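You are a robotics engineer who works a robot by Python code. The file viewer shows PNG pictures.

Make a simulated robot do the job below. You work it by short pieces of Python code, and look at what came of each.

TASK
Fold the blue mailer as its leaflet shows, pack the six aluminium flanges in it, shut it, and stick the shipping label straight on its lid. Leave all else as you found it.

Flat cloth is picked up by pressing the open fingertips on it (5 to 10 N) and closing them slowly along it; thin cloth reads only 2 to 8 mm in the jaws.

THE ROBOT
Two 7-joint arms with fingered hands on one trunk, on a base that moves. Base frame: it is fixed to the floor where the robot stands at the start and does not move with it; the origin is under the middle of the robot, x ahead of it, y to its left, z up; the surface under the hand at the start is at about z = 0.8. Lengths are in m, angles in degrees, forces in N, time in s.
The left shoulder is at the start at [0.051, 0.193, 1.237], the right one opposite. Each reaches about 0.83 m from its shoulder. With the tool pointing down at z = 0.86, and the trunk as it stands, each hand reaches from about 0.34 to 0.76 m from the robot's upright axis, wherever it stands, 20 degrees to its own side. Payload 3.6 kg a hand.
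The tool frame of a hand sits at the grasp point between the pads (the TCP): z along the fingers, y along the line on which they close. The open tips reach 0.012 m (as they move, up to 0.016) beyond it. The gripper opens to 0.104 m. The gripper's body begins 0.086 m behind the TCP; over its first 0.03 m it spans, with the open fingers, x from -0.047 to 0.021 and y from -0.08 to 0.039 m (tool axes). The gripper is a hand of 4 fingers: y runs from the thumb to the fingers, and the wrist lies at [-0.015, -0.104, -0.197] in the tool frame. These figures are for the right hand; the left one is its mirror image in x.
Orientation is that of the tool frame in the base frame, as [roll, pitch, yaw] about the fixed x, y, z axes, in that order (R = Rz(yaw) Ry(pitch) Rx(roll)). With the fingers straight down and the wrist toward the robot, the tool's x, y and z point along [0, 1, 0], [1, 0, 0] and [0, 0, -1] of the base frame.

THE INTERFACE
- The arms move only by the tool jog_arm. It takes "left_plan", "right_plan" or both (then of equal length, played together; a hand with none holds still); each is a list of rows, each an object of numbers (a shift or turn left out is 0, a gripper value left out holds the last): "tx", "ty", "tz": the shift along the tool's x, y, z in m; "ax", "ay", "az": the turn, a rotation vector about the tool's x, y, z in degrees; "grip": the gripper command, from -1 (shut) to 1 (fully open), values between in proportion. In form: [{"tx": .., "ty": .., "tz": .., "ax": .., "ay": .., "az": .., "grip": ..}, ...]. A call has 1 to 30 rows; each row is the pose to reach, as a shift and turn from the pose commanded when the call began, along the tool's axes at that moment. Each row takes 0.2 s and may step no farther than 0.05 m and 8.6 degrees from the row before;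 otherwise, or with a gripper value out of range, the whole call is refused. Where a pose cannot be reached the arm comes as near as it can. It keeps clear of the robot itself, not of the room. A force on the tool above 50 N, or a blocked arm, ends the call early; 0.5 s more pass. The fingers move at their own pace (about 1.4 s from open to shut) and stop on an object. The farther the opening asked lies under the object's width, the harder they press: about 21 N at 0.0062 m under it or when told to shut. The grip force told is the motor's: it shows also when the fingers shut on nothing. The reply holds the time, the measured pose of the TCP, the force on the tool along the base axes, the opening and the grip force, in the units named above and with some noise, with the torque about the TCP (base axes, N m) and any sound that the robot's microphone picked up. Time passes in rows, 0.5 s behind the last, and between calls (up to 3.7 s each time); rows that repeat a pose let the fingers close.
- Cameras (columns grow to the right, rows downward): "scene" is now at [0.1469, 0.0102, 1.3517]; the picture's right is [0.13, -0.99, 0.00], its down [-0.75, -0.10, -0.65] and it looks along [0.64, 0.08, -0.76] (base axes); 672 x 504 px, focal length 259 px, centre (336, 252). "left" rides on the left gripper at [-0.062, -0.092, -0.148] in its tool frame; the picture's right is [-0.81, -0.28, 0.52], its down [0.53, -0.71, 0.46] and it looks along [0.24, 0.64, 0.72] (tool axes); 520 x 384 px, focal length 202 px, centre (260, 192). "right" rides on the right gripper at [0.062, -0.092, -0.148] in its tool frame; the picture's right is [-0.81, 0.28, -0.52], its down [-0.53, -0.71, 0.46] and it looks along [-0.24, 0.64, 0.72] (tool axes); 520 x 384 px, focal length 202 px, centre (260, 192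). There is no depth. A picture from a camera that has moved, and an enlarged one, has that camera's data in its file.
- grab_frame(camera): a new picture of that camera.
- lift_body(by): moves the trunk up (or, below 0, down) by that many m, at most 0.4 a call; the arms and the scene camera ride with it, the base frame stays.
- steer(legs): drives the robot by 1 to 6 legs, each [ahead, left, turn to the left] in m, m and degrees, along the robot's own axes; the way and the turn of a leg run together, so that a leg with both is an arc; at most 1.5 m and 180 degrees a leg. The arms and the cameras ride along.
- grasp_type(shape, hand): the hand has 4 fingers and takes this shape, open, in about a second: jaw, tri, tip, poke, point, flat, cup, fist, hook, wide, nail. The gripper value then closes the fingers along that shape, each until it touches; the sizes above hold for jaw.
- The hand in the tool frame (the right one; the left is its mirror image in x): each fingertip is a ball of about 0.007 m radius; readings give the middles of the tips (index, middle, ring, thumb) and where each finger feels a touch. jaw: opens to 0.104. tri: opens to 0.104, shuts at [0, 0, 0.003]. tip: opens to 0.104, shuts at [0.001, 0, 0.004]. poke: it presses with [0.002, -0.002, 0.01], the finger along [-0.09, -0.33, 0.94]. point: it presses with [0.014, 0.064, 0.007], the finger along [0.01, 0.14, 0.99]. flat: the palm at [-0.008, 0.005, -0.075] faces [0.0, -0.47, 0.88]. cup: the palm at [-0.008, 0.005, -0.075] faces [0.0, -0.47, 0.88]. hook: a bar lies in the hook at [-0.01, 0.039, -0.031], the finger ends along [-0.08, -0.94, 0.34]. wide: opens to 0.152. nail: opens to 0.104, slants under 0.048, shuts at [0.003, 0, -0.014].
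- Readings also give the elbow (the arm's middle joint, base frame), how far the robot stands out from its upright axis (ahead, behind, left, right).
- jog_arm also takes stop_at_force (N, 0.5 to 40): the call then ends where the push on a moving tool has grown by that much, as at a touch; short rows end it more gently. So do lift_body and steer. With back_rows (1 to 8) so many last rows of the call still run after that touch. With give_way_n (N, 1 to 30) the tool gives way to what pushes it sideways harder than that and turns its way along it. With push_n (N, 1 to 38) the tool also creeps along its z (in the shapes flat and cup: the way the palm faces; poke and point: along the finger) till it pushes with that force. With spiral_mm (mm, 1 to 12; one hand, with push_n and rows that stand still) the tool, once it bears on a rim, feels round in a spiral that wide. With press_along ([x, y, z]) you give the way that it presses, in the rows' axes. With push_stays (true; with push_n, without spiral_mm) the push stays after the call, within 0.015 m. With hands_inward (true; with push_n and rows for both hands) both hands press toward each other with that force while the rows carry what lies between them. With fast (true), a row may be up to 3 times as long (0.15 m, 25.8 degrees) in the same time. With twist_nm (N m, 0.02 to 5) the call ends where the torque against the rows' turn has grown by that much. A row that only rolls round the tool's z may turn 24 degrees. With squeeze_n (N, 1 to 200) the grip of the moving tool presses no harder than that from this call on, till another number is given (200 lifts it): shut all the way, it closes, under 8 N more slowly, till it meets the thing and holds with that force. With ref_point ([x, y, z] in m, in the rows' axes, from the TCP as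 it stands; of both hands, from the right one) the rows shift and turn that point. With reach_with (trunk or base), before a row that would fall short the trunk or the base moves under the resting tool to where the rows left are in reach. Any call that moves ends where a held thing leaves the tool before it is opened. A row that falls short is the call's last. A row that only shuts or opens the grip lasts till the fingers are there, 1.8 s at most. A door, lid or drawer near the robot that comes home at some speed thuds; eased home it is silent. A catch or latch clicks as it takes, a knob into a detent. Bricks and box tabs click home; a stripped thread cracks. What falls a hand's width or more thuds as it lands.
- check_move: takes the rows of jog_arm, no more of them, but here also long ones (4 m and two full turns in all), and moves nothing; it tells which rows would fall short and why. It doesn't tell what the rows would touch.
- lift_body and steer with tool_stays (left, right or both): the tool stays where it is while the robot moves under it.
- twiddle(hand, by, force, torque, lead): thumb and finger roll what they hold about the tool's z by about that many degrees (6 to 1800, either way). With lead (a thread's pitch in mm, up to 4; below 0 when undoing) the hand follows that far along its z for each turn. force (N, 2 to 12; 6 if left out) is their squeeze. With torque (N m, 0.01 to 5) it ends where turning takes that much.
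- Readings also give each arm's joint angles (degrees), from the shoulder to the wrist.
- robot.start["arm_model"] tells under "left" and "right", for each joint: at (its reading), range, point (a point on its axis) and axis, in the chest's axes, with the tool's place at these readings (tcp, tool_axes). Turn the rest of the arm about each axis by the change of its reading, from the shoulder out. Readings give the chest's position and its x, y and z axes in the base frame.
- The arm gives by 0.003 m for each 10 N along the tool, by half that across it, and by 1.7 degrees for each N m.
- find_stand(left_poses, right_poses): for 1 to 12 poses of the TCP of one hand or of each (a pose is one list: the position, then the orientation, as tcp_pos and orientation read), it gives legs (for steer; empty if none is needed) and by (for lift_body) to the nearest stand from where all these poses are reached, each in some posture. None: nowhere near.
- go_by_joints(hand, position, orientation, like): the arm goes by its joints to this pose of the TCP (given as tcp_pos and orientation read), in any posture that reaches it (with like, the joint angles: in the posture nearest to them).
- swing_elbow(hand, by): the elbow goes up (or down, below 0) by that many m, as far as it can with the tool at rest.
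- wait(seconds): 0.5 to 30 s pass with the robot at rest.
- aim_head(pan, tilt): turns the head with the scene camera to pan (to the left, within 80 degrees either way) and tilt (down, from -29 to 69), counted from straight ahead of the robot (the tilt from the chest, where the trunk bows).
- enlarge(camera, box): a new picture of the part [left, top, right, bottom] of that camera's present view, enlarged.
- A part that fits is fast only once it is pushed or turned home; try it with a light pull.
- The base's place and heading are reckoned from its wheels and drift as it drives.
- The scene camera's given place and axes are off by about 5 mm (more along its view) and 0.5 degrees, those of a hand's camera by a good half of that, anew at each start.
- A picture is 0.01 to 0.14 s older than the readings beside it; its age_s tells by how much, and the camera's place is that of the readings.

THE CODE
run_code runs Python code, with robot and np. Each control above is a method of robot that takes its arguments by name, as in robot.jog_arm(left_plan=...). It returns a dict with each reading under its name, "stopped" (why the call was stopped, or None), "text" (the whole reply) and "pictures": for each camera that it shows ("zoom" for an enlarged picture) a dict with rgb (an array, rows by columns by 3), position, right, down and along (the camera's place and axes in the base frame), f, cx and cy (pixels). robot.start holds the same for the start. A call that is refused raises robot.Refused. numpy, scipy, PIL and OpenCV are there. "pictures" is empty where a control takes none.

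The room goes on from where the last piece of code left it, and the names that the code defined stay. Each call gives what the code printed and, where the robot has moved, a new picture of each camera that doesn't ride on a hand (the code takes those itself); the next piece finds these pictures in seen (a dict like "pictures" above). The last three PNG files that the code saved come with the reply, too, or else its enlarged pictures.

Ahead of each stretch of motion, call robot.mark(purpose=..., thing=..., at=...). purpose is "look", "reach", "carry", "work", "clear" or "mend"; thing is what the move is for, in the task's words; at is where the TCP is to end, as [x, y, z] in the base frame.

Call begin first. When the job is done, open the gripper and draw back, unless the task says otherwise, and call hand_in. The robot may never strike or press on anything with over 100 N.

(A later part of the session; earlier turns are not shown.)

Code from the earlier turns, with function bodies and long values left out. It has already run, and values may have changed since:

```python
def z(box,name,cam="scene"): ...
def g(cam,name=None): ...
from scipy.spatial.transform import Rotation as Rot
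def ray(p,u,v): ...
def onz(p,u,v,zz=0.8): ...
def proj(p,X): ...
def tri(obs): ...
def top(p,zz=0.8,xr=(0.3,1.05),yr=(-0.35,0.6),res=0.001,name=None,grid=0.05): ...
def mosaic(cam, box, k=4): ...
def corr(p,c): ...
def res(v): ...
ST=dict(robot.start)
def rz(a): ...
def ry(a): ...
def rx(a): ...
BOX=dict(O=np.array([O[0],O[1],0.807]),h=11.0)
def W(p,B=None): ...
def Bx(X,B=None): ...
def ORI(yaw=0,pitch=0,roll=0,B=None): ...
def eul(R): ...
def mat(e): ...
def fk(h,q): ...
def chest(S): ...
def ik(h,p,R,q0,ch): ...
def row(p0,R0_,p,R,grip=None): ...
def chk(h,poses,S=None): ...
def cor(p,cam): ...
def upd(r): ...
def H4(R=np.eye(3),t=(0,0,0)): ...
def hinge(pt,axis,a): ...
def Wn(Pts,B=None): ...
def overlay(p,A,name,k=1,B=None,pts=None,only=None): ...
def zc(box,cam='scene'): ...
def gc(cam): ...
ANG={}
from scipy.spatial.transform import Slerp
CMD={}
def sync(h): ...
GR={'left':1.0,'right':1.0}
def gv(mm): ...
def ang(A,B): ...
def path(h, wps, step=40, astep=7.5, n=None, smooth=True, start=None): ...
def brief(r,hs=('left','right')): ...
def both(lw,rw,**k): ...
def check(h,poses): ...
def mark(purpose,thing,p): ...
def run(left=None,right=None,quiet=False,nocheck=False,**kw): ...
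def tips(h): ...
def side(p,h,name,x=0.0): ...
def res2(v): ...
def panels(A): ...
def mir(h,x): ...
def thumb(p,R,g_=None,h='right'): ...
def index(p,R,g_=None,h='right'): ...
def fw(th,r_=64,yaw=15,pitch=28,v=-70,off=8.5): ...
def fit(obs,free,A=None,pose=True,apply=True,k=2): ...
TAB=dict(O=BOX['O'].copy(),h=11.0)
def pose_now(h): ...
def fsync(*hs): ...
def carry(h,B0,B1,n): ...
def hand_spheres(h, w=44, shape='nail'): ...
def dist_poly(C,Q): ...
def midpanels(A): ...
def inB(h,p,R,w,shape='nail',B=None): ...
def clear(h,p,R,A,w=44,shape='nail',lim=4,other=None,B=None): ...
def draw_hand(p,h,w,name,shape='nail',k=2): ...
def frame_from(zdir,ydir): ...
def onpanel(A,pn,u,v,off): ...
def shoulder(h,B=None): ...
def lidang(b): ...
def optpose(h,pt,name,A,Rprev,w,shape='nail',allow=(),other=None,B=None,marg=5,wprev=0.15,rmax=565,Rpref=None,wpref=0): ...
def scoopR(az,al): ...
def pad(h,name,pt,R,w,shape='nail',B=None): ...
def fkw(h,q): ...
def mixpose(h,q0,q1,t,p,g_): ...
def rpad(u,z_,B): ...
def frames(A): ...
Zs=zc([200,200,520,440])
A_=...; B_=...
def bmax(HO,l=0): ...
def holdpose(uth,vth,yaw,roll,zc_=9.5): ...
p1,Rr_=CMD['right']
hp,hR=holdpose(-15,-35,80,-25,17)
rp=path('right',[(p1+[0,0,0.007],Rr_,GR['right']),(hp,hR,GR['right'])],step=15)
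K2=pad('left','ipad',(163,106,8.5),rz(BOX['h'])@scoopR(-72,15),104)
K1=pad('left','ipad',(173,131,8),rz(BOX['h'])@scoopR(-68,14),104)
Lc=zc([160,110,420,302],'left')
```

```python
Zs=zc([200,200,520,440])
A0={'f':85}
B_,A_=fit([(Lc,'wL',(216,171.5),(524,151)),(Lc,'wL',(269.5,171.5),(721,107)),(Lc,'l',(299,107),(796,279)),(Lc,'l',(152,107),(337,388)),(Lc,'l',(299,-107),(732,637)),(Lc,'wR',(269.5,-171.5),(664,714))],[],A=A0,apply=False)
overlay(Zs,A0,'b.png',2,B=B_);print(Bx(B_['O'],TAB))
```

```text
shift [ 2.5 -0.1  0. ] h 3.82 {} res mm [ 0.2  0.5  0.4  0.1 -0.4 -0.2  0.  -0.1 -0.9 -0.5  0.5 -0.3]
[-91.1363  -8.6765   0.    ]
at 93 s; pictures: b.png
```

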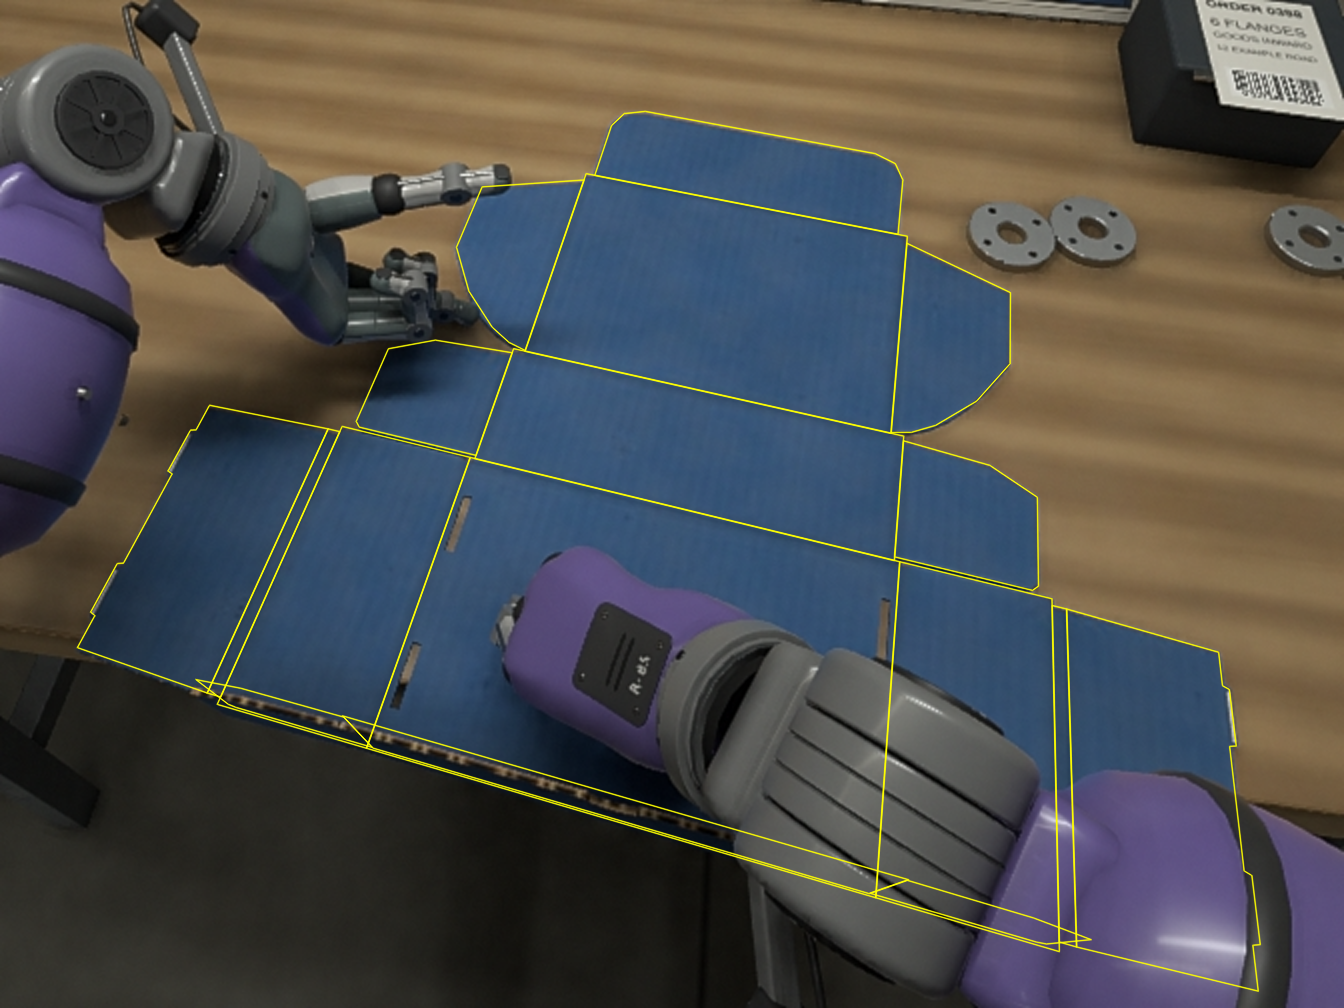

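```python
BOX.update(B_);ANG.update(f=82)
fsync('right','left')
Rs=rz(BOX['h'])@scoopR(-62,20)
Kw=pad('left','ipad',(190,176,9),Rs,104);Kin=pad('left','ipad',(204,143,8.5),Rs,104)
At=dict(f=82,tilt=11,piv=-40,b=-4,l=-2)
print(clear('left',*Kw[:2],At,104),clear('left',*Kin[:2],At,104),clear('left',*Kw[:2],dict(At,tilt=16),104),clear('left',*Kin[:2],dict(At,tilt=16),104),clear('left',*Kin[:2],dict(b=7),104))
lp=path('left',[pad('left','ipad',(168,160,11),CMD['left'][1],104),Kw],step=12)
p1,Rr_=CMD['right']
hp,hR=holdpose(-49,-35,97,-2,13)
rp=path('right',[(p1+[0,0,0.006],Rr_,GR['right']),(hp,hR,GR['right'])],step=15)
print([clear('right',p,R,ANG,84,lim=2) for p,R,_ in rp],Bx(hp))
mark('mend','blue mailer',hp)
r=run(left=lp,right=rp)
z0=Bx(ST['right_tcp_pos'])[2];print(z0)
dz=(z0-5.0)/1000
r=run(right=[(hp-[0,0,dz*t],hR,GR['right']) for t in(.45,.8,1,1)])
Lc=zc([160,110,420,302],'left');overlay(Lc,At,'a.png',2);Zs=zc([200,200,520,440]);overlay(Zs,At,'b.png',2)
```

```text
{} {'mid/wL': 3, 'ipad/table': 4} {} {'ring/wL': 0, 'mid/wL': -6, 'ipad/table': 4} {'imid/wL': -7, 'idist/wL': -6, 'ipad/wL': -2, 'ipad/table': 4}
[{}, {}, {}, {}, {}] [-54.188  14.537  16.233]
  > left joints allow a turn about the tool's z of: [90.0, -70.0]
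  > right joints allow a turn about the tool's z of: [80.0, -230.0]
left B [197.9 160.   64.3] F [0.  0.7 0.3] w 0.0983 gf 0.0 err [ 0.2  0.5 -0.6] 0.3 elb [-167.  268.  172.] {}
right B [-55.4  13.1  17.4] F [-0.3  0.3 -0.1] w 0.0817 gf 0.0 err [-1.2 -1.4  1.2] 0.4 elb [-119. -365.  188.] {}
17.39999999999997
  > right joints allow a turn about the tool's z of: [80.0, -230.0]
right B [-53.8  14.    6.8] F [-1.   1.1  5.7] w 0.0837 gf 0.1 err [ 0.4 -0.5  3. ] 0.3 elb [-122. -360.  185.] {'touch': [[-0.0009, 0.0494, 0.0102], None, None, [-0.0056, -0.0561, 0.0106]]}
at 96 s; pictures: scene, a.png, b.png
```

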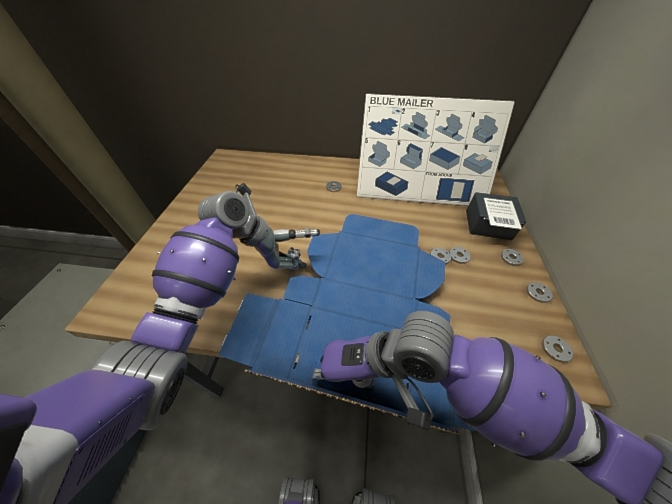

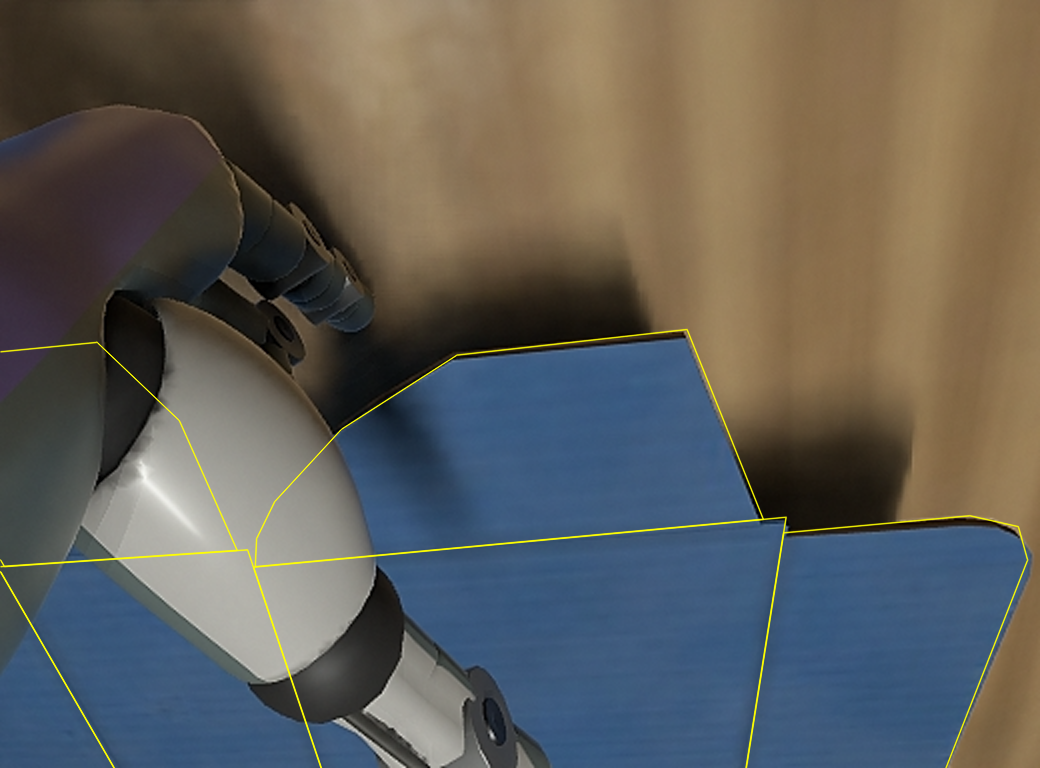

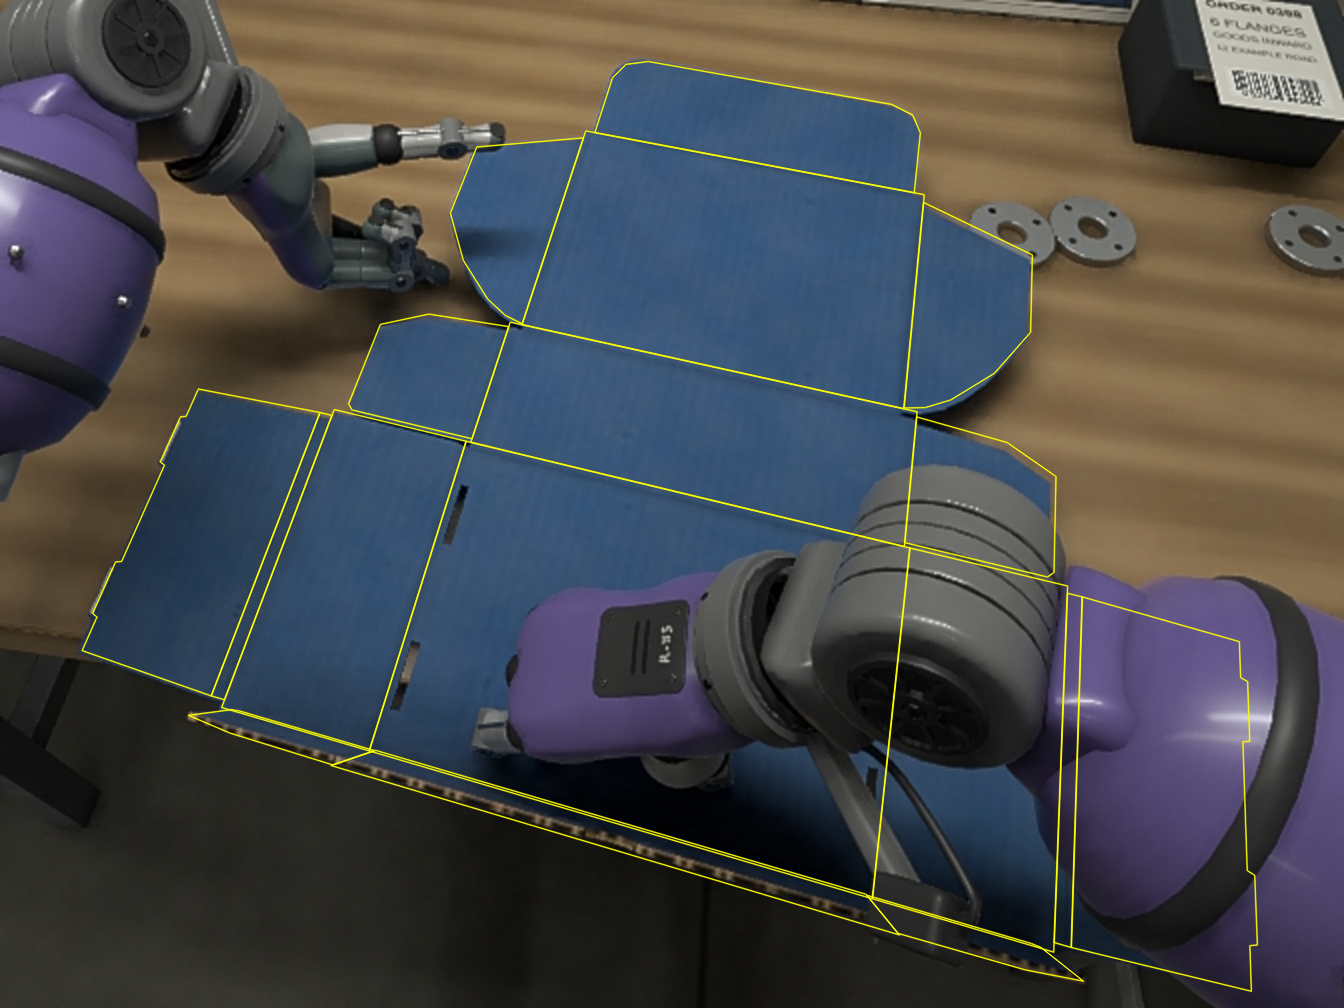

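```python
Rs=rz(BOX['h'])@scoopR(-60,20)
Kin=pad('left','ipad',(203,141,8.5),Rs,104)
print(clear('left',*Kin[:2],dict(At,tilt=11.3),104))
mark('work','blue mailer back wall',Kin[0])
r=run(left=path('left',[Kin],step=12))
p1,Rr_=CMD['right']
hp,hR=holdpose(-16,-35,80,-25,13)
rp=path('right',[(p1+[0,0,0.006],Rr_,GR['right'])],n=2)
rp+=path('right',[(p1+[0,0,0.014],Rr_,GR['right']),(hp+[0,0,0.003],hR,GR['right']),(hp,hR,GR['right'])],step=15,start=rp[-1])
mark('reach','blue mailer',hp)
r=run(right=rp)
dn=[float(x) for x in hR.T@np.array([0,0,-1.])]
mark('work','blue mailer',hp-[0,0,0.006])
r=run(right=[(hp,hR,GR['right'])]*6,push_n=24,push_stays=True,press_along=dn)
print(Bx(tips('right')),Bx(tips('left'))[0],ST['left_contact_force'])
At2=dict(f=82,b=8,wL=5)
Lc=zc([160,110,420,302],'left');overlay(Lc,At2,'a.png',2);Zs=zc([200,200,520,440]);overlay(Zs,At2,'b.png',2)
```

```text
{'mid/wL': 2, 'ipad/table': 4}
  > left joints allow a turn about the tool's z of: [180.0, -80.0]
left B [212.1 124.8  62.3] F [-0.4  1.7 -0.3] w 0.0983 gf 0.0 err [ 0.9  0.1 -2.1] 0.2 elb [-155.  248.  166.] {'touch': [[-0.0039, 0.041, -0.0271], [0.0095, 0.0403, -0.0277], None, None]}
  > right joints allow a turn about the tool's z of: [40.0, -250.0]
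right B [-8.5 12.3 17.3] F [0.3 0.7 0.5] w 0.0803 gf 0.0 err [-0.7 -1.8  1. ] 0.3 elb [-172. -353.  163.] {}
  > right joints allow a turn about the tool's z of: [40.0, -250.0]
right B [-9.2 14.7  9.2] F [-4.   0.8 24.5] w 0.0833 gf 0.1 err [-2.1  0.4  6.9] 0.0 elb [-177. -352.  158.] {'mean force': [-2.82, -0.35, 15.97], 'touch': [[0.002, 0.0543, 0.0103], None, None, [0.0012, -0.0574, 0.0095]]}
[[  1.7932  61.2189   6.7291]
 [-22.1376  13.1759  55.8806]
 [-12.4804   8.1345  70.0253]
 [-15.9216 -35.6738   6.1473]] [203.8606 135.273   13.7398] [0.1, 0.0, -1.6]
at 102 s; pictures: scene, a.png, b.png
```

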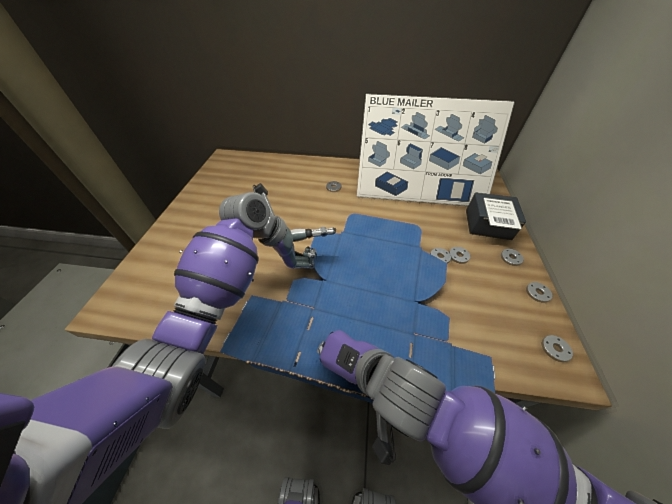

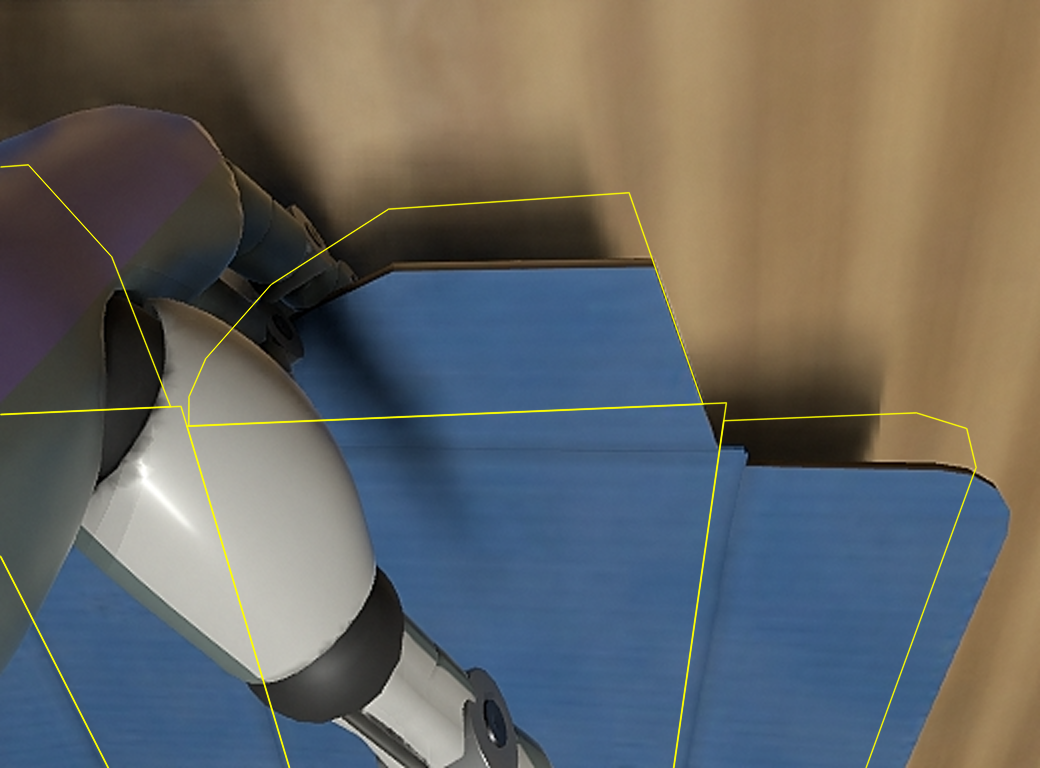

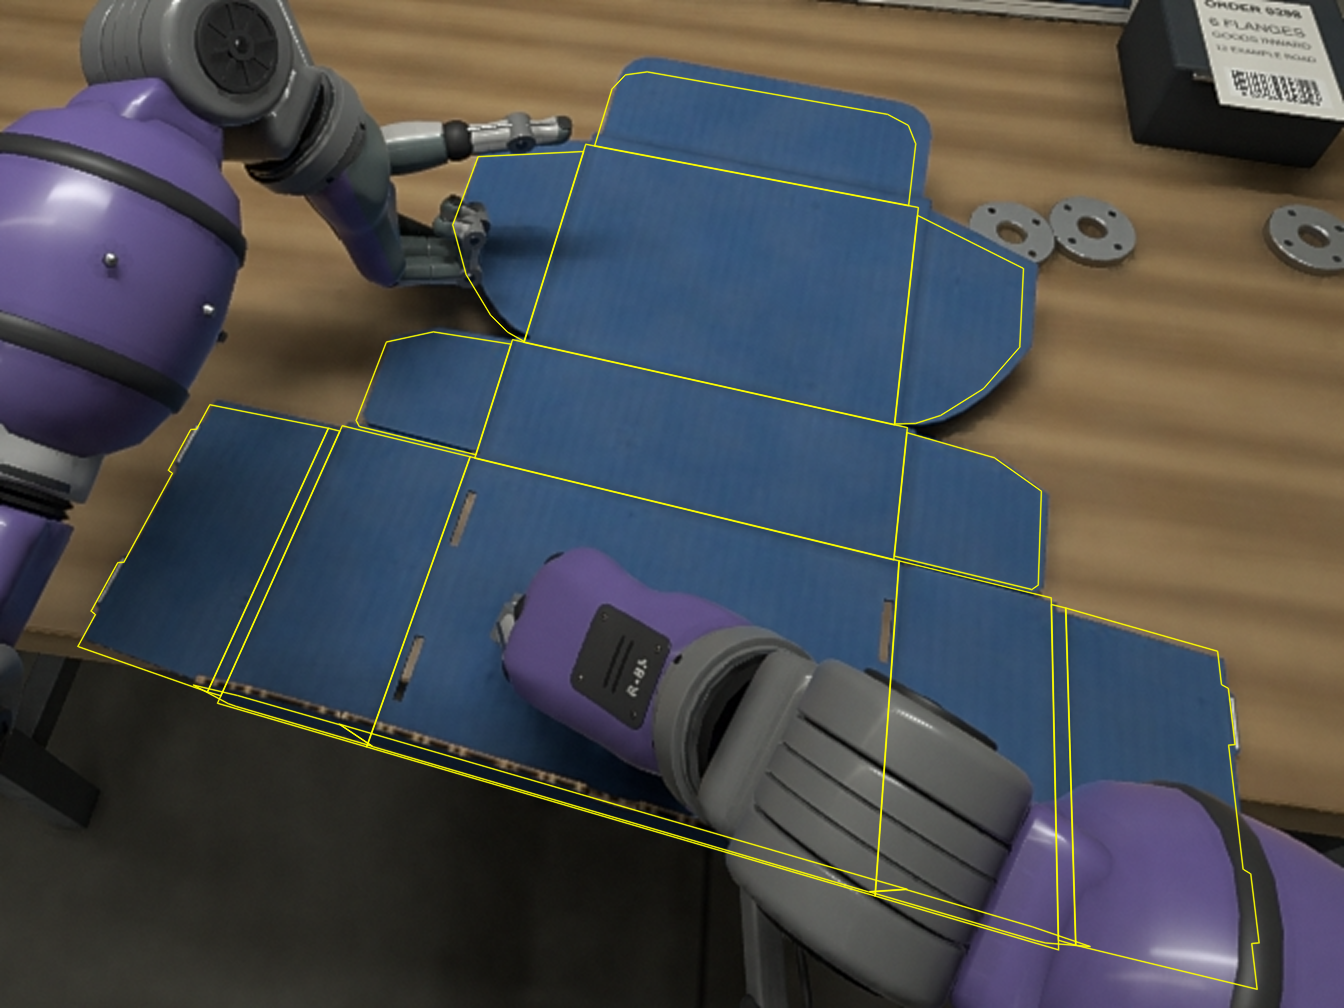

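```python
print(ST['left_fingertips'],ST['left_grip_width'],ST['left_finger_force'])
fit([(Lc,'wL',(216,171.5),(395,270)),(Lc,'wL',(269.5,171.5),(654,265)),(Lc,'l',(299,107),(746,450)),(Zs,'iL',(70.3,271),(213,402)),(Zs,'iR',(70.3,-271),(1222,657)),(Zs,'base',(56,112.8),(469,490)),(Zs,'base',(-56,112.8),(394,698)),(Zs,'base',(56,-108.7),(884,600)),(Zs,'l',(299,-107),(933,200)),(Zs,'wR',(269.5,-171.5),(1039,264)),(Zs,'eBR',(132.4,-186),(1049,494))],['b','l','wL'],A=dict(At2,f=84))
pr,Rr_=pose_now('right');HO=inB('right',pr,Rr_,84);print(bmax(HO),bmax(HO,-20))
fsync('left')
def lidang(b):
    for l in range(0,-70,-2):
        Q=midpanels({'b':b,'l':l})
        if min((dist_poly(HO[1],Q[k])-HO[2]).min() for k in('l','t','wR','wL'))>0: return l
q=np.array(ST['left_joint angles']);PL=[]
for th,r_,v_,thh,tilt in [(13,108,124,0,0),(17,90,110,5,0),(24,80,106,15,0),(33,72,105,25,5),(45,68,105,40,10),(60,66,105,55,20),(75,66,105,70,25),(90,66,105,80,30),(105,66,105,88,35),(118,66,105,88,38),(127,66,105,88,40),(135,66,105,88,42)]:
    A={'f':84,'b':th,'l':lidang(th),'eBL':min(8,th/3) if th<85 else 0,'wL':8}
    pt=onpanel(A,'b',77+r_,v_,8)
    t=np.radians(thh);tl=np.radians(tilt);nrm=np.array([np.sin(t),0,-np.cos(t)]);rad=np.array([np.cos(t),0,np.sin(t)])
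    Rpref=frame_from(np.array([0,-1,0])*np.cos(tl)-rad*np.sin(tl)+nrm*.1,nrm) if th>=30 else scoopR(-50-th*1.3,24-th*.7)
    p,Rw,Rp,c=optpose('left',pt,'ipad',A,Rpref,100,allow=[(['ipad','idist'],['b','l','eBL','wL'],-2),(['imid','iprox'],['b','l','eBL','wL'],0)],other=HO,wprev=.08,rmax=580)
    q,e,pts=ik('left',p,Rw,q,chest(ST));PL.append((p,Rw,1.0))
    N,C,Rr=inB('left',p,Rw,100)
    print(th,A['l'],round(c),'z',np.round(Rp[:,2],2),'y',np.round(Rp[:,1],2),clear('left',p,Rw,A,100,other=HO,lim=0),np.round(q),round(e),np.round(C[N=='tpad'][0]))
```

```text
[[-0.0011, 0.0515, 0.0043], [0.0087, -0.0041, -0.0473], [0.0247, -0.0073, -0.0548], [-0.0003, -0.0599, 0.0006]] 0.0904 0.0
shift [ 0.3 -1.1  0. ] h 3.06 {'b': np.float64(12.0), 'l': np.float64(-0.8), 'wL': np.float64(14.3)} res mm [-0.7  0.1 -0.1 -0.1 -0.5 -0.   1.9 -1.3  0.4  0.9  0.1  0.1 -0.6  0.7 -0.1 -0.6 -0.8 -0.6 -0.7 -0.4  0.2  0. ]
119 133
13 0 5 z [ 0.39 -0.91 -0.13] y [-0.06  0.12 -0.99] {'imid/wL': -1} [ 41.  16.  -7.  85.  60. -86. 114.] 0 [192. 112. 129.]
17 0 4 z [ 0.3  -0.95 -0.1 ] y [-0.03  0.09 -1.  ] {'imid/wL': -1} [ 40.  16.  -7.  86.  63. -88. 110.] 0 [171. 101. 132.]
24 0 0 z [ 0.15 -0.98 -0.13] y [-0.02  0.12 -0.99] {} [ 43.  16.  -8.  83.  64. -95. 104.] 0 [157.  93. 138.]
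33 0 0 z [-0.04 -0.99 -0.13] y [ 0.43  0.1  -0.9 ] {} [ 35.  18.  -5.  92.  68. -88.  77.] 0 [ 94.  95. 135.]
45 0 0 z [-0.09 -0.98 -0.18] y [ 0.65  0.08 -0.76] {'imid/eBL': 0} [ 28.  20.  -3.  99.  69. -82.  62.] 0 [ 57.  97. 128.]
60 0 0 z [-0.11 -0.94 -0.34] y [ 0.83  0.09 -0.54] {} [ 21.  21.  -2. 107.  67. -76.  48.] 0 [ 22.  96. 115.]
75 0 1 z [-0.07 -0.92 -0.39] y [ 0.95  0.06 -0.31] {'iprox/wL': 0} [ 13.  22.   0. 111.  72. -66.  31.] 0 [-6. 99. 97.]
90 0 3 z [-0.05 -0.9  -0.44] y [ 0.99  0.02 -0.15] {'iprox/wL': 0} [  8.  23.   2. 112.  77. -61.  17.] 0 [-28. 104.  83.]
105 0 5 z [ 0.03 -0.88 -0.47] y [1.   0.02 0.03] {'iprox/wL': 0} [  2.  22.   3. 113.  84. -54.   0.] 0 [-46. 104.  62.]
118 0 315 z [ 0.39 -0.72 -0.58] y [0.92 0.29 0.26] {'iprox/wL': -8, 'imid/wL': -5, 'tpad/other iprox': 18} [-13.  17.  -3. 122.  67. -25.  -5.] 0 [-52.  73.  31.]
127 -12 26 z [-0.05 -0.89 -0.45] y [ 0.99 -0.09  0.06] {} [  1.  24.   4. 109.  92. -59. -10.] 0 [-70. 116.  50.]
135 -22 85 z [ 0.08 -0.96 -0.26] y [ 0.96  0.15 -0.24] {} [ -7.  22.   3. 116.  87. -50.  17.] 0 [-74.  90.  79.]
at 104 s; pictures: none, as the robot has not moved
```

```python
_hs=hand_spheres
def hand_spheres(h,w=44,shape='nail'):
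    if isinstance(w,tuple):
        N,C,Rr=_hs(h,w[0],shape);N2,C2,R2=_hs(h,w[1],shape);m=np.char.startswith(N,'t');m2=np.char.startswith(N2,'t')
        return np.r_[N[~m],N2[m2]],np.r_[C[~m],C2[m2]],np.r_[Rr[~m],R2[m2]]
    return _hs(h,w,shape)
WL=(91,104)
for th in(105,118,127,135):
  for yz,tilt,up in((-.15,35,-.1),(-.35,35,-.2),(-.3,20,-.3),(-.3,50,0)):
    A={'f':86,'b':th,'l':lidang(th),'wL':8}
    pt=onpanel(A,'b',77+66,105,8);tl=np.radians(tilt)
    Rpref=frame_from((yz,-np.cos(tl),-np.sin(tl)),(1,0,up))
    p,Rw,Rp,c=optpose('left',pt,'ipad',A,Rpref,WL,allow=[(['ipad','idist'],['b','l','eBL','wL'],-2),(['imid','iprox'],['b','l','eBL','wL'],0)],other=HO,wprev=.05,rmax=580)
    q,e,pts=ik('left',p,Rw,np.array([2,22,3,113,84,-54,0.]),chest(ST));N,C,Rr=inB('left',p,Rw,WL)
    print(th,A['l'],round(c),'z',np.round(Rp[:,2],2),'y',np.round(Rp[:,1],2),clear('left',p,Rw,A,WL,other=HO,lim=3),np.round(q),round(e),np.round(C[N=='tpad'][0]))
```

```text
105 0 8 z [-0.06 -0.91 -0.42] y [ 0.99  0.   -0.13] {'ipad/b': 0} [  6.  23.   3. 112.  81. -62.  13.] 0 [-43. 107.  81.]
105 0 18 z [-0.09 -0.91 -0.41] y [ 0.98 -0.01 -0.19] {'ipad/b': 0} [  7.  23.   3. 113.  79. -65.  18.] 0 [-42. 108.  87.]
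105 0 8 z [-0.09 -0.94 -0.33] y [ 0.95  0.01 -0.31] {'ipad/b': 0} [  8.  23.   3. 112.  80. -66.  26.] 0 [-38. 106. 100.]
105 0 20 z [-0.47 -0.6  -0.65] y [ 0.85 -0.49 -0.17] {'ipad/b': 0} [ 29.  22.  -1. 100.  74. -96.  -2.] 0 [-27. 162.  85.]
118 0 13 z [ 0.   -0.92 -0.4 ] y [ 1.    0.   -0.01] {'ipad/b': 0} [  1.  22.   4. 110.  89. -56.  -1.] 0 [-59. 107.  63.]
118 0 30 z [-0.05 -0.94 -0.35] y [ 0.99 -0.01 -0.12] {'ipad/b': 0} [  3.  23.   4. 110.  88. -60.   7.] 0 [-58. 108.  75.]
118 0 13 z [-0.06 -0.97 -0.24] y [ 0.97  0.01 -0.26] {'ipad/b': 0} [  3.  23.   4. 109.  89. -62.  17.] 0 [-55. 107.  91.]
118 0 410 z [-0.59 -0.43 -0.68] y [ 0.8  -0.37 -0.47] {'ipad/b': 0, 'tprox/wL': -8} [  34.   19.   -5.  107.   59. -110.   16.] 0 [-36. 148. 115.]
127 -12 15 z [-0.01 -0.93 -0.38] y [ 1.   -0.01 -0.  ] {'ipad/b': 0} [ -0.  22.   4. 109.  93. -57.  -5.] 0 [-68. 108.  58.]
127 -12 32 z [-0.06 -0.94 -0.33] y [ 0.99 -0.03 -0.11] {'ipad/b': 0} [  2.  23.   4. 109.  91. -60.   4.] 0 [-67. 110.  70.]
127 -12 13 z [-0.07 -0.97 -0.22] y [ 0.97 -0.01 -0.25] {'ipad/b': 0} [  2.  23.   4. 108.  92. -62.  13.] 0 [-65. 108.  85.]
127 -12 22 z [-0.48 -0.63 -0.61] y [ 0.85 -0.5  -0.15] {'ipad/b': 0} [ 24.  23.   1. 101.  78. -94.  -4.] 0 [-51. 163.  75.]
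135 -22 32 z [-0.09 -0.97 -0.21] y [ 0.97 -0.03 -0.24] {'ipad/b': 0} [  2.  23.   4. 107.  94. -63.  11.] 0 [-72. 111.  79.]
135 -22 39 z [-0.1  -0.97 -0.22] y [ 0.97 -0.04 -0.25] {'ipad/b': 0} [  2.  23.   4. 107.  93. -64.  11.] 0 [-72. 112.  80.]
135 -22 14 z [-0.08 -0.98 -0.19] y [ 0.97 -0.03 -0.25] {'ipad/b': 0} [  1.  23.   4. 106.  95. -63.  11.] 0 [-72. 111.  80.]
135 -22 78 z [-0.13 -0.96 -0.26] y [ 0.97 -0.07 -0.23] {'ipad/b': 0, 'mid/wL': 3} [  3.  24.   4. 107.  91. -66.  11.] 0 [-72. 115.  78.]
at 104 s; pictures: none, as the robot has not moved
```

```python
Rb=rz(BOX['h'])@frame_from((-0.08,-0.96,-0.27),(0.96,-0.02,-0.31))
def bw(th,r_=66,v_=104,R=None): return pad('left','ipad',onpanel({'b':th},'b',77+r_,v_,8),Rb if R is None else R,WL[0])[:2]+(1.0,)
KF=[]
for (th,r_,v_),pl in zip([(14,108,122),(18,90,108),(24,80,104),(33,72,104),(45,68,104),(60,66,104)],PL): KF.append(bw(th,r_,v_,pl[1]))
KF+=[bw(75,R=Slerp([0,1],Rot.from_matrix([PL[6][1],Rb]))(.4).as_matrix())]+[bw(t) for t in(90,103,115)]
for k_,th in zip(KF,(14,18,24,33,45,60,75,90,103,115)): print(th,clear('left',k_[0],k_[1],{'f':85,'b':th,'wL':8,'eBL':4 if th<80 else 0},WL,other=HO,lim=1))
lp=path('left',KF,step=11,astep=6);print(len(lp))
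mark('work','blue mailer back wall',KF[-1][0])
r=run(left=lp+[lp[-1]]*2)
print(ST['right_contact_force'],Bx(tips('left')))
At2=dict(f=85,b=115,wL=8)
Lc=gc('left');overlay(Lc,At2,'a.png',2);Zs=zc([200,200,520,440]);overlay(Zs,At2,'b.png',2);overlay(gc('right'),At2,'c.png',2)
```

```text
14 {'imid/wL': 1}
18 {'ipad/l': 0, 'imid/wL': 1, 'ipad/wL': 0}
24 {'ipad/l': 0, 'iprox/eBL': 1, 'ipad/wL': 1}
33 {'ipad/b': 0, 'ipad/l': 1}
45 {'ipad/b': 0, 'imid/eBL': 1}
60 {'ipad/b': 0}
75 {'ipad/b': 0}
90 {'ipad/b': 0}
103 {'ipad/b': 0}
115 {'ipad/b': 0}
24
  > left joints allow a turn about the tool's z of: [170.0, -190.0]
left B [  9.  109.5  78.6] F [ 3.   0.9 -0.6] w 0.091 gf 0.0 err [2.1 1.3 0.2] 0.4 elb [-367.  267.  148.] {'mean force': [2.99, 0.52, -0.3], 'touch': [[0.0014, 0.0465, 0.0051], None, None, None]}
[-1.0, -1.3, 23.9] [[ 57.3718 104.9508  63.1426]
 [  6.4513 157.2564  84.8453]
 [ -0.5359 169.0182  73.2121]
 [-47.6559 108.0818  95.1992]]
at 112 s; pictures: scene, a.png, b.png, c.png
```

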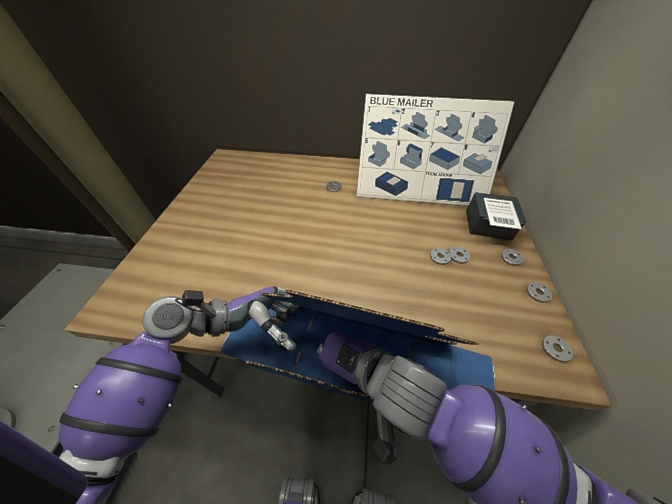

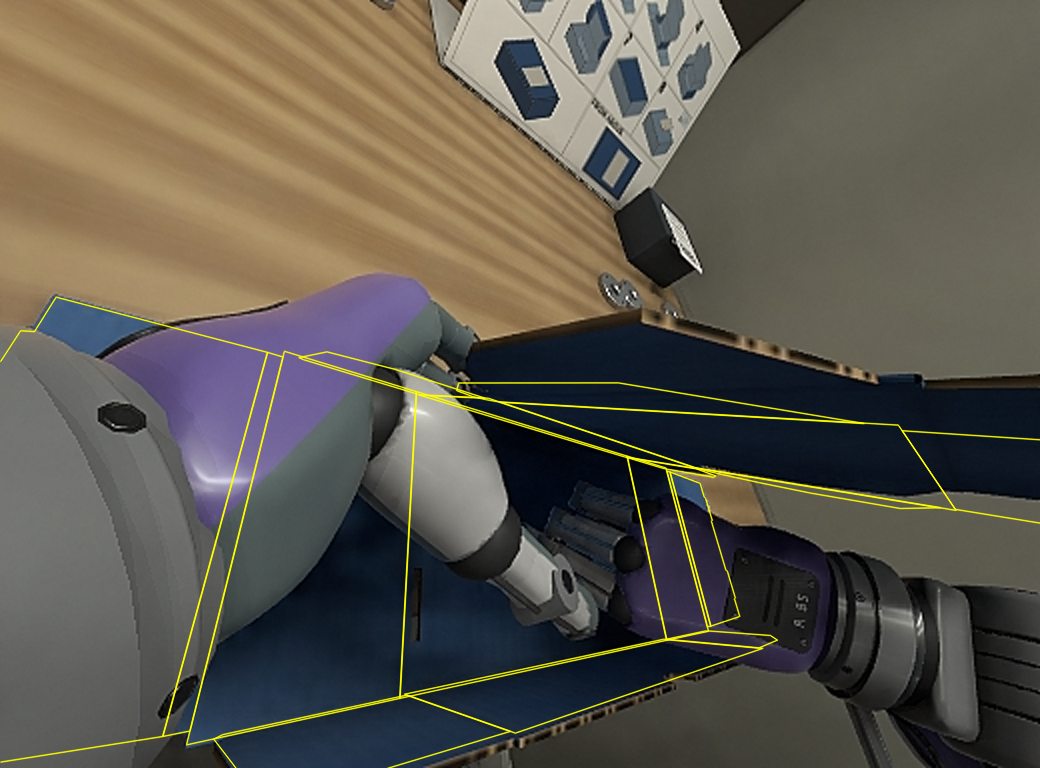

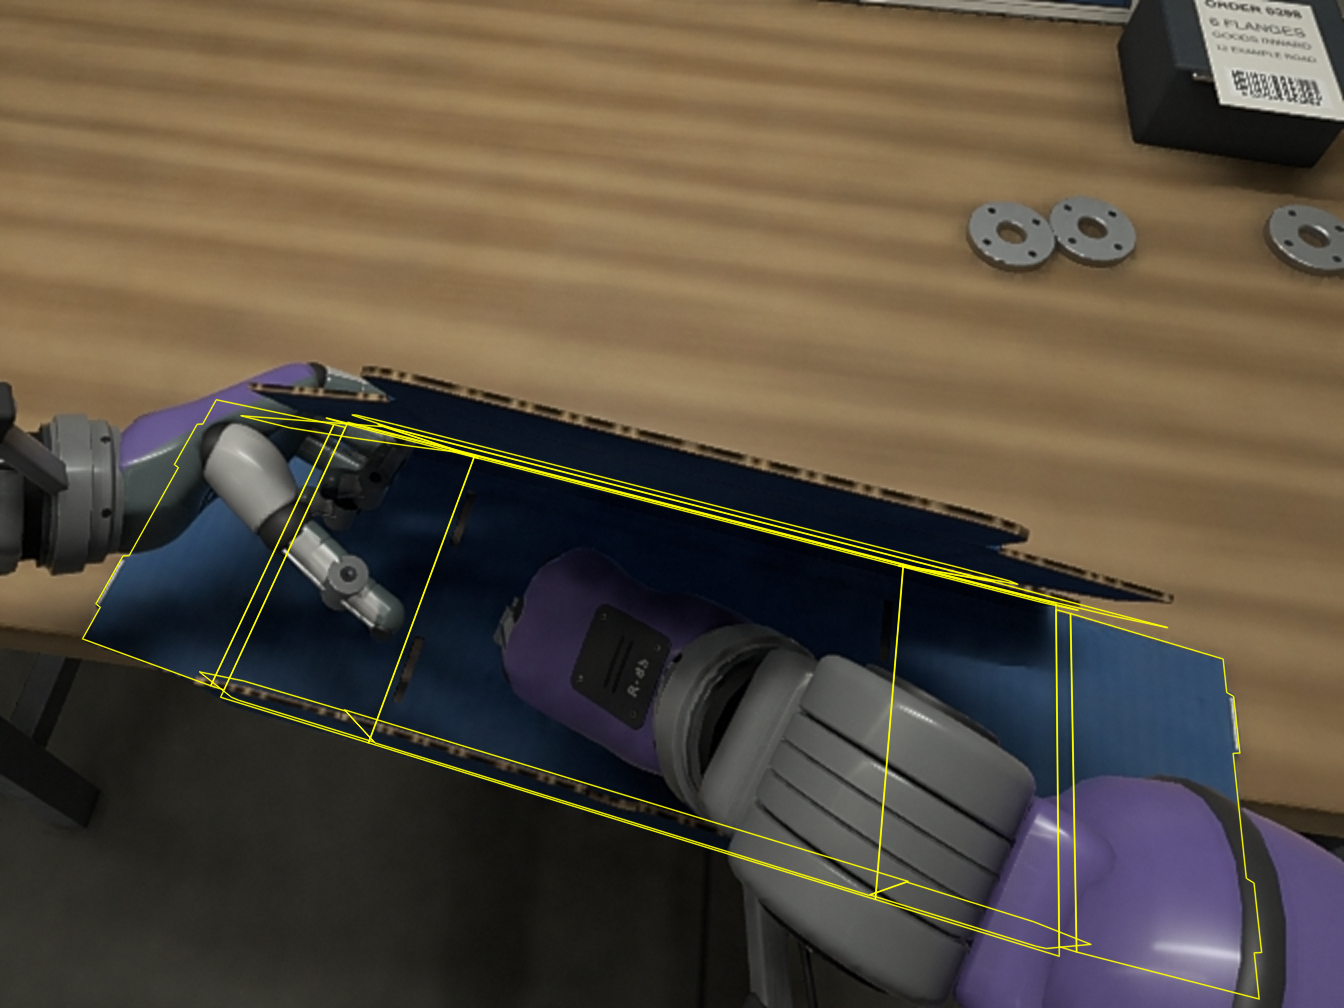

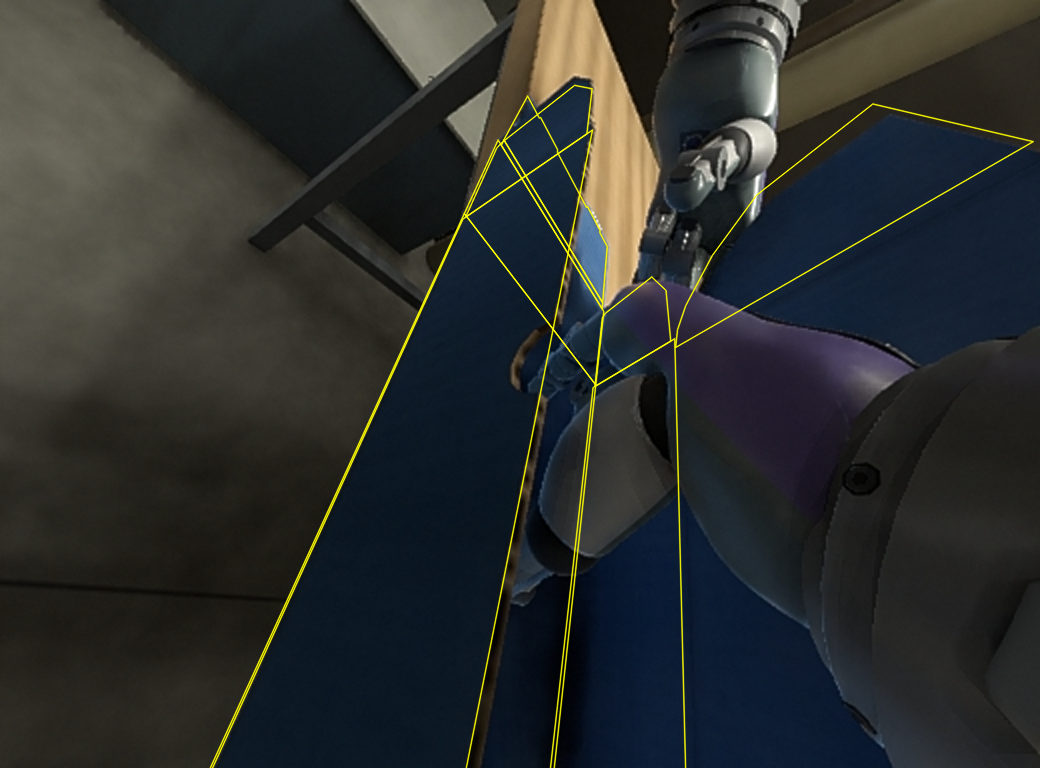

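```python
lp=path('left',[bw(t) for t in(122,130,138)],step=5)
r=run(left=lp,stop_at_force=7)
print(ST['right_contact_force'],Bx(tips('left')))
At2=dict(f=85,b=134,l=-20,wL=4)
Lc=gc('left');overlay(Lc,At2,'a.png',2);Zs=zc([200,200,520,440]);overlay(Zs,At2,'b.png',2)
```

```text
> left joints allow a turn about the tool's z of: [170.0, -190.0]
left B [-13.4 111.8  69.3] F [ 5.9 -0.5  3.7] w 0.0915 gf 0.1 err [2.9 3.6 4.1] 0.7 elb [-387.  263.  153.] {'touch': [[-0.0004, 0.0503, 0.0049], None, None, None]}
[-1.8, -2.8, 24.4] [[ 36.3795 108.2732  55.3893]
 [-16.1203 159.5517  75.5123]
 [-23.0529 171.2928  63.8258]
 [-70.179  110.2468  85.4935]]
at 116 s; pictures: scene, a.png, b.png
```

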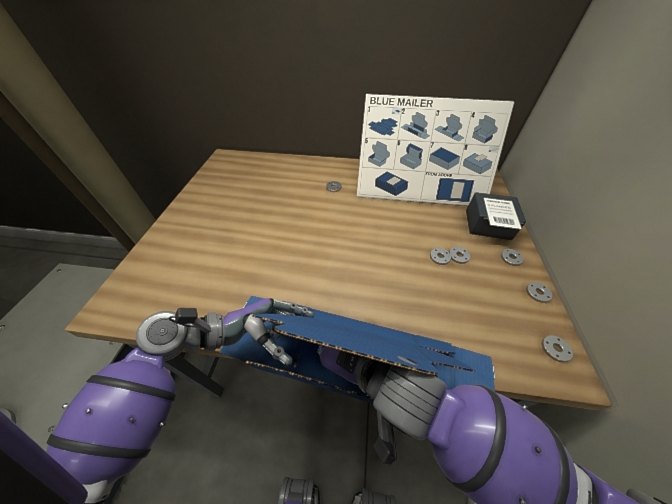

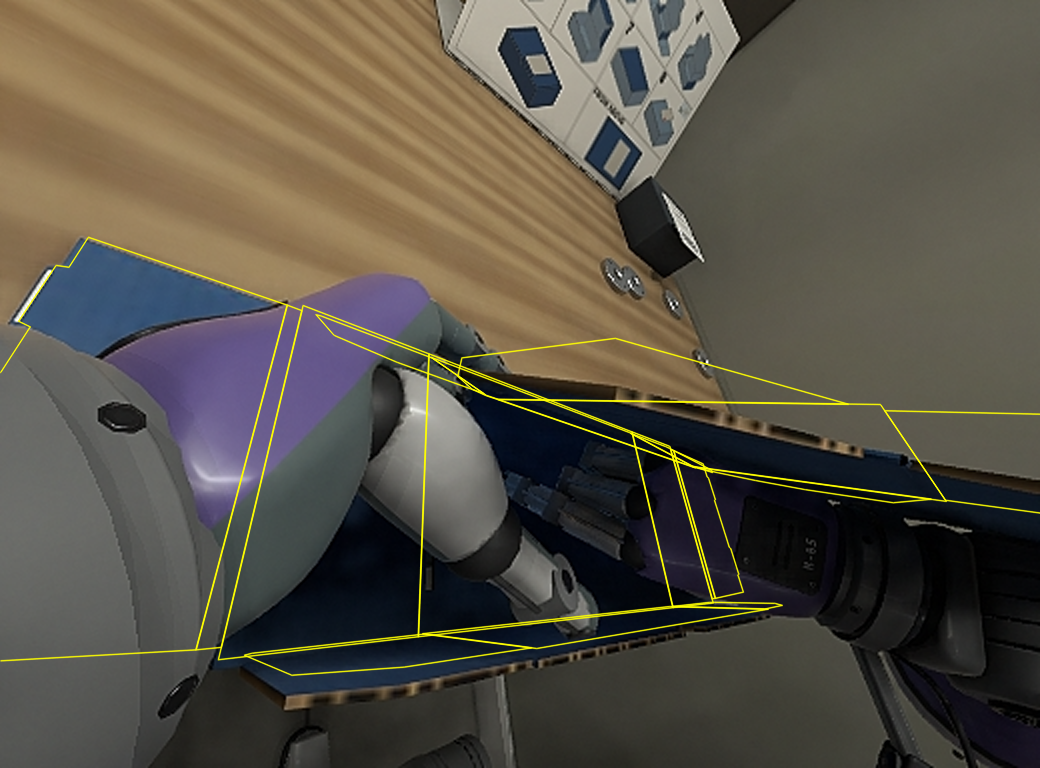

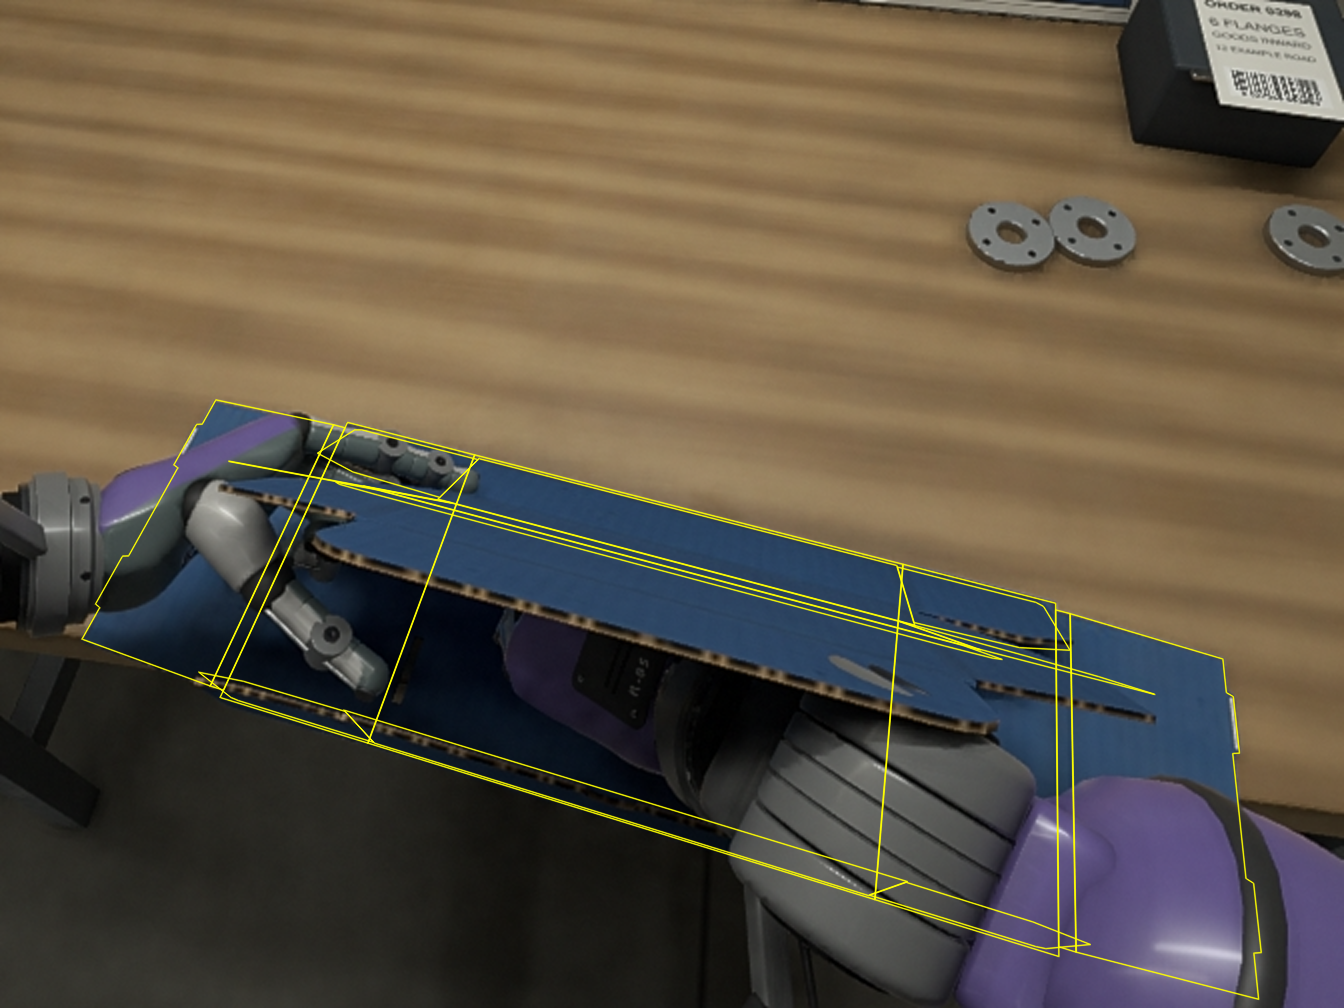

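```python
fit([(Zs,'wR',(269.5,-171.5),(1155,720)),(Zs,'wL',(269.5,171.5),(222,489)),(Zs,'eBR',(145.3,-161),(1035,641)),(Zs,'b',(151.5,-114),(915,614)),(Lc,'wL',(216,171.5),(617,393)),(Lc,'l',(299,107),(905,460))],['b','l','wL'],A=At2,pose=False,apply=False)
lp=path('left',[bw(t) for t in(122,105,90,74)],step=14)
mark('clear','blue mailer back wall',lp[-1][0])
r=run(left=lp)
At2=dict(f=85,b=85,l=-8,wL=4)
Lc=gc('left');overlay(Lc,At2,'a.png',2);Zs=zc([180,160,540,430]);overlay(Zs,At2,'b.png',2)
```

```text
shift [0. 0. 0.] h 3.06 {'b': np.float64(127.9), 'l': np.float64(-7.1), 'wL': np.float64(7.1)} res mm [ -0.2  -1.8  -0.4  -1.   -5.4  -4.    1.6  -2.6 -45.1  -6.8  -4.4  -3.1]
  > left joints allow a turn about the tool's z of: [110.0, -170.0]
left B [ 55.2 109.7  76.6] F [ 0.4 -0.1  1.2] w 0.0901 gf 0.2 err [1.4 1.6 0.1] 0.6 elb [-322.  269.  140.] {'touch': [[0.0012, 0.0402, -0.0162], [0.0116, 0.0414, -0.0289], None, None]}
at 119 s; pictures: scene, a.png, b.png
```

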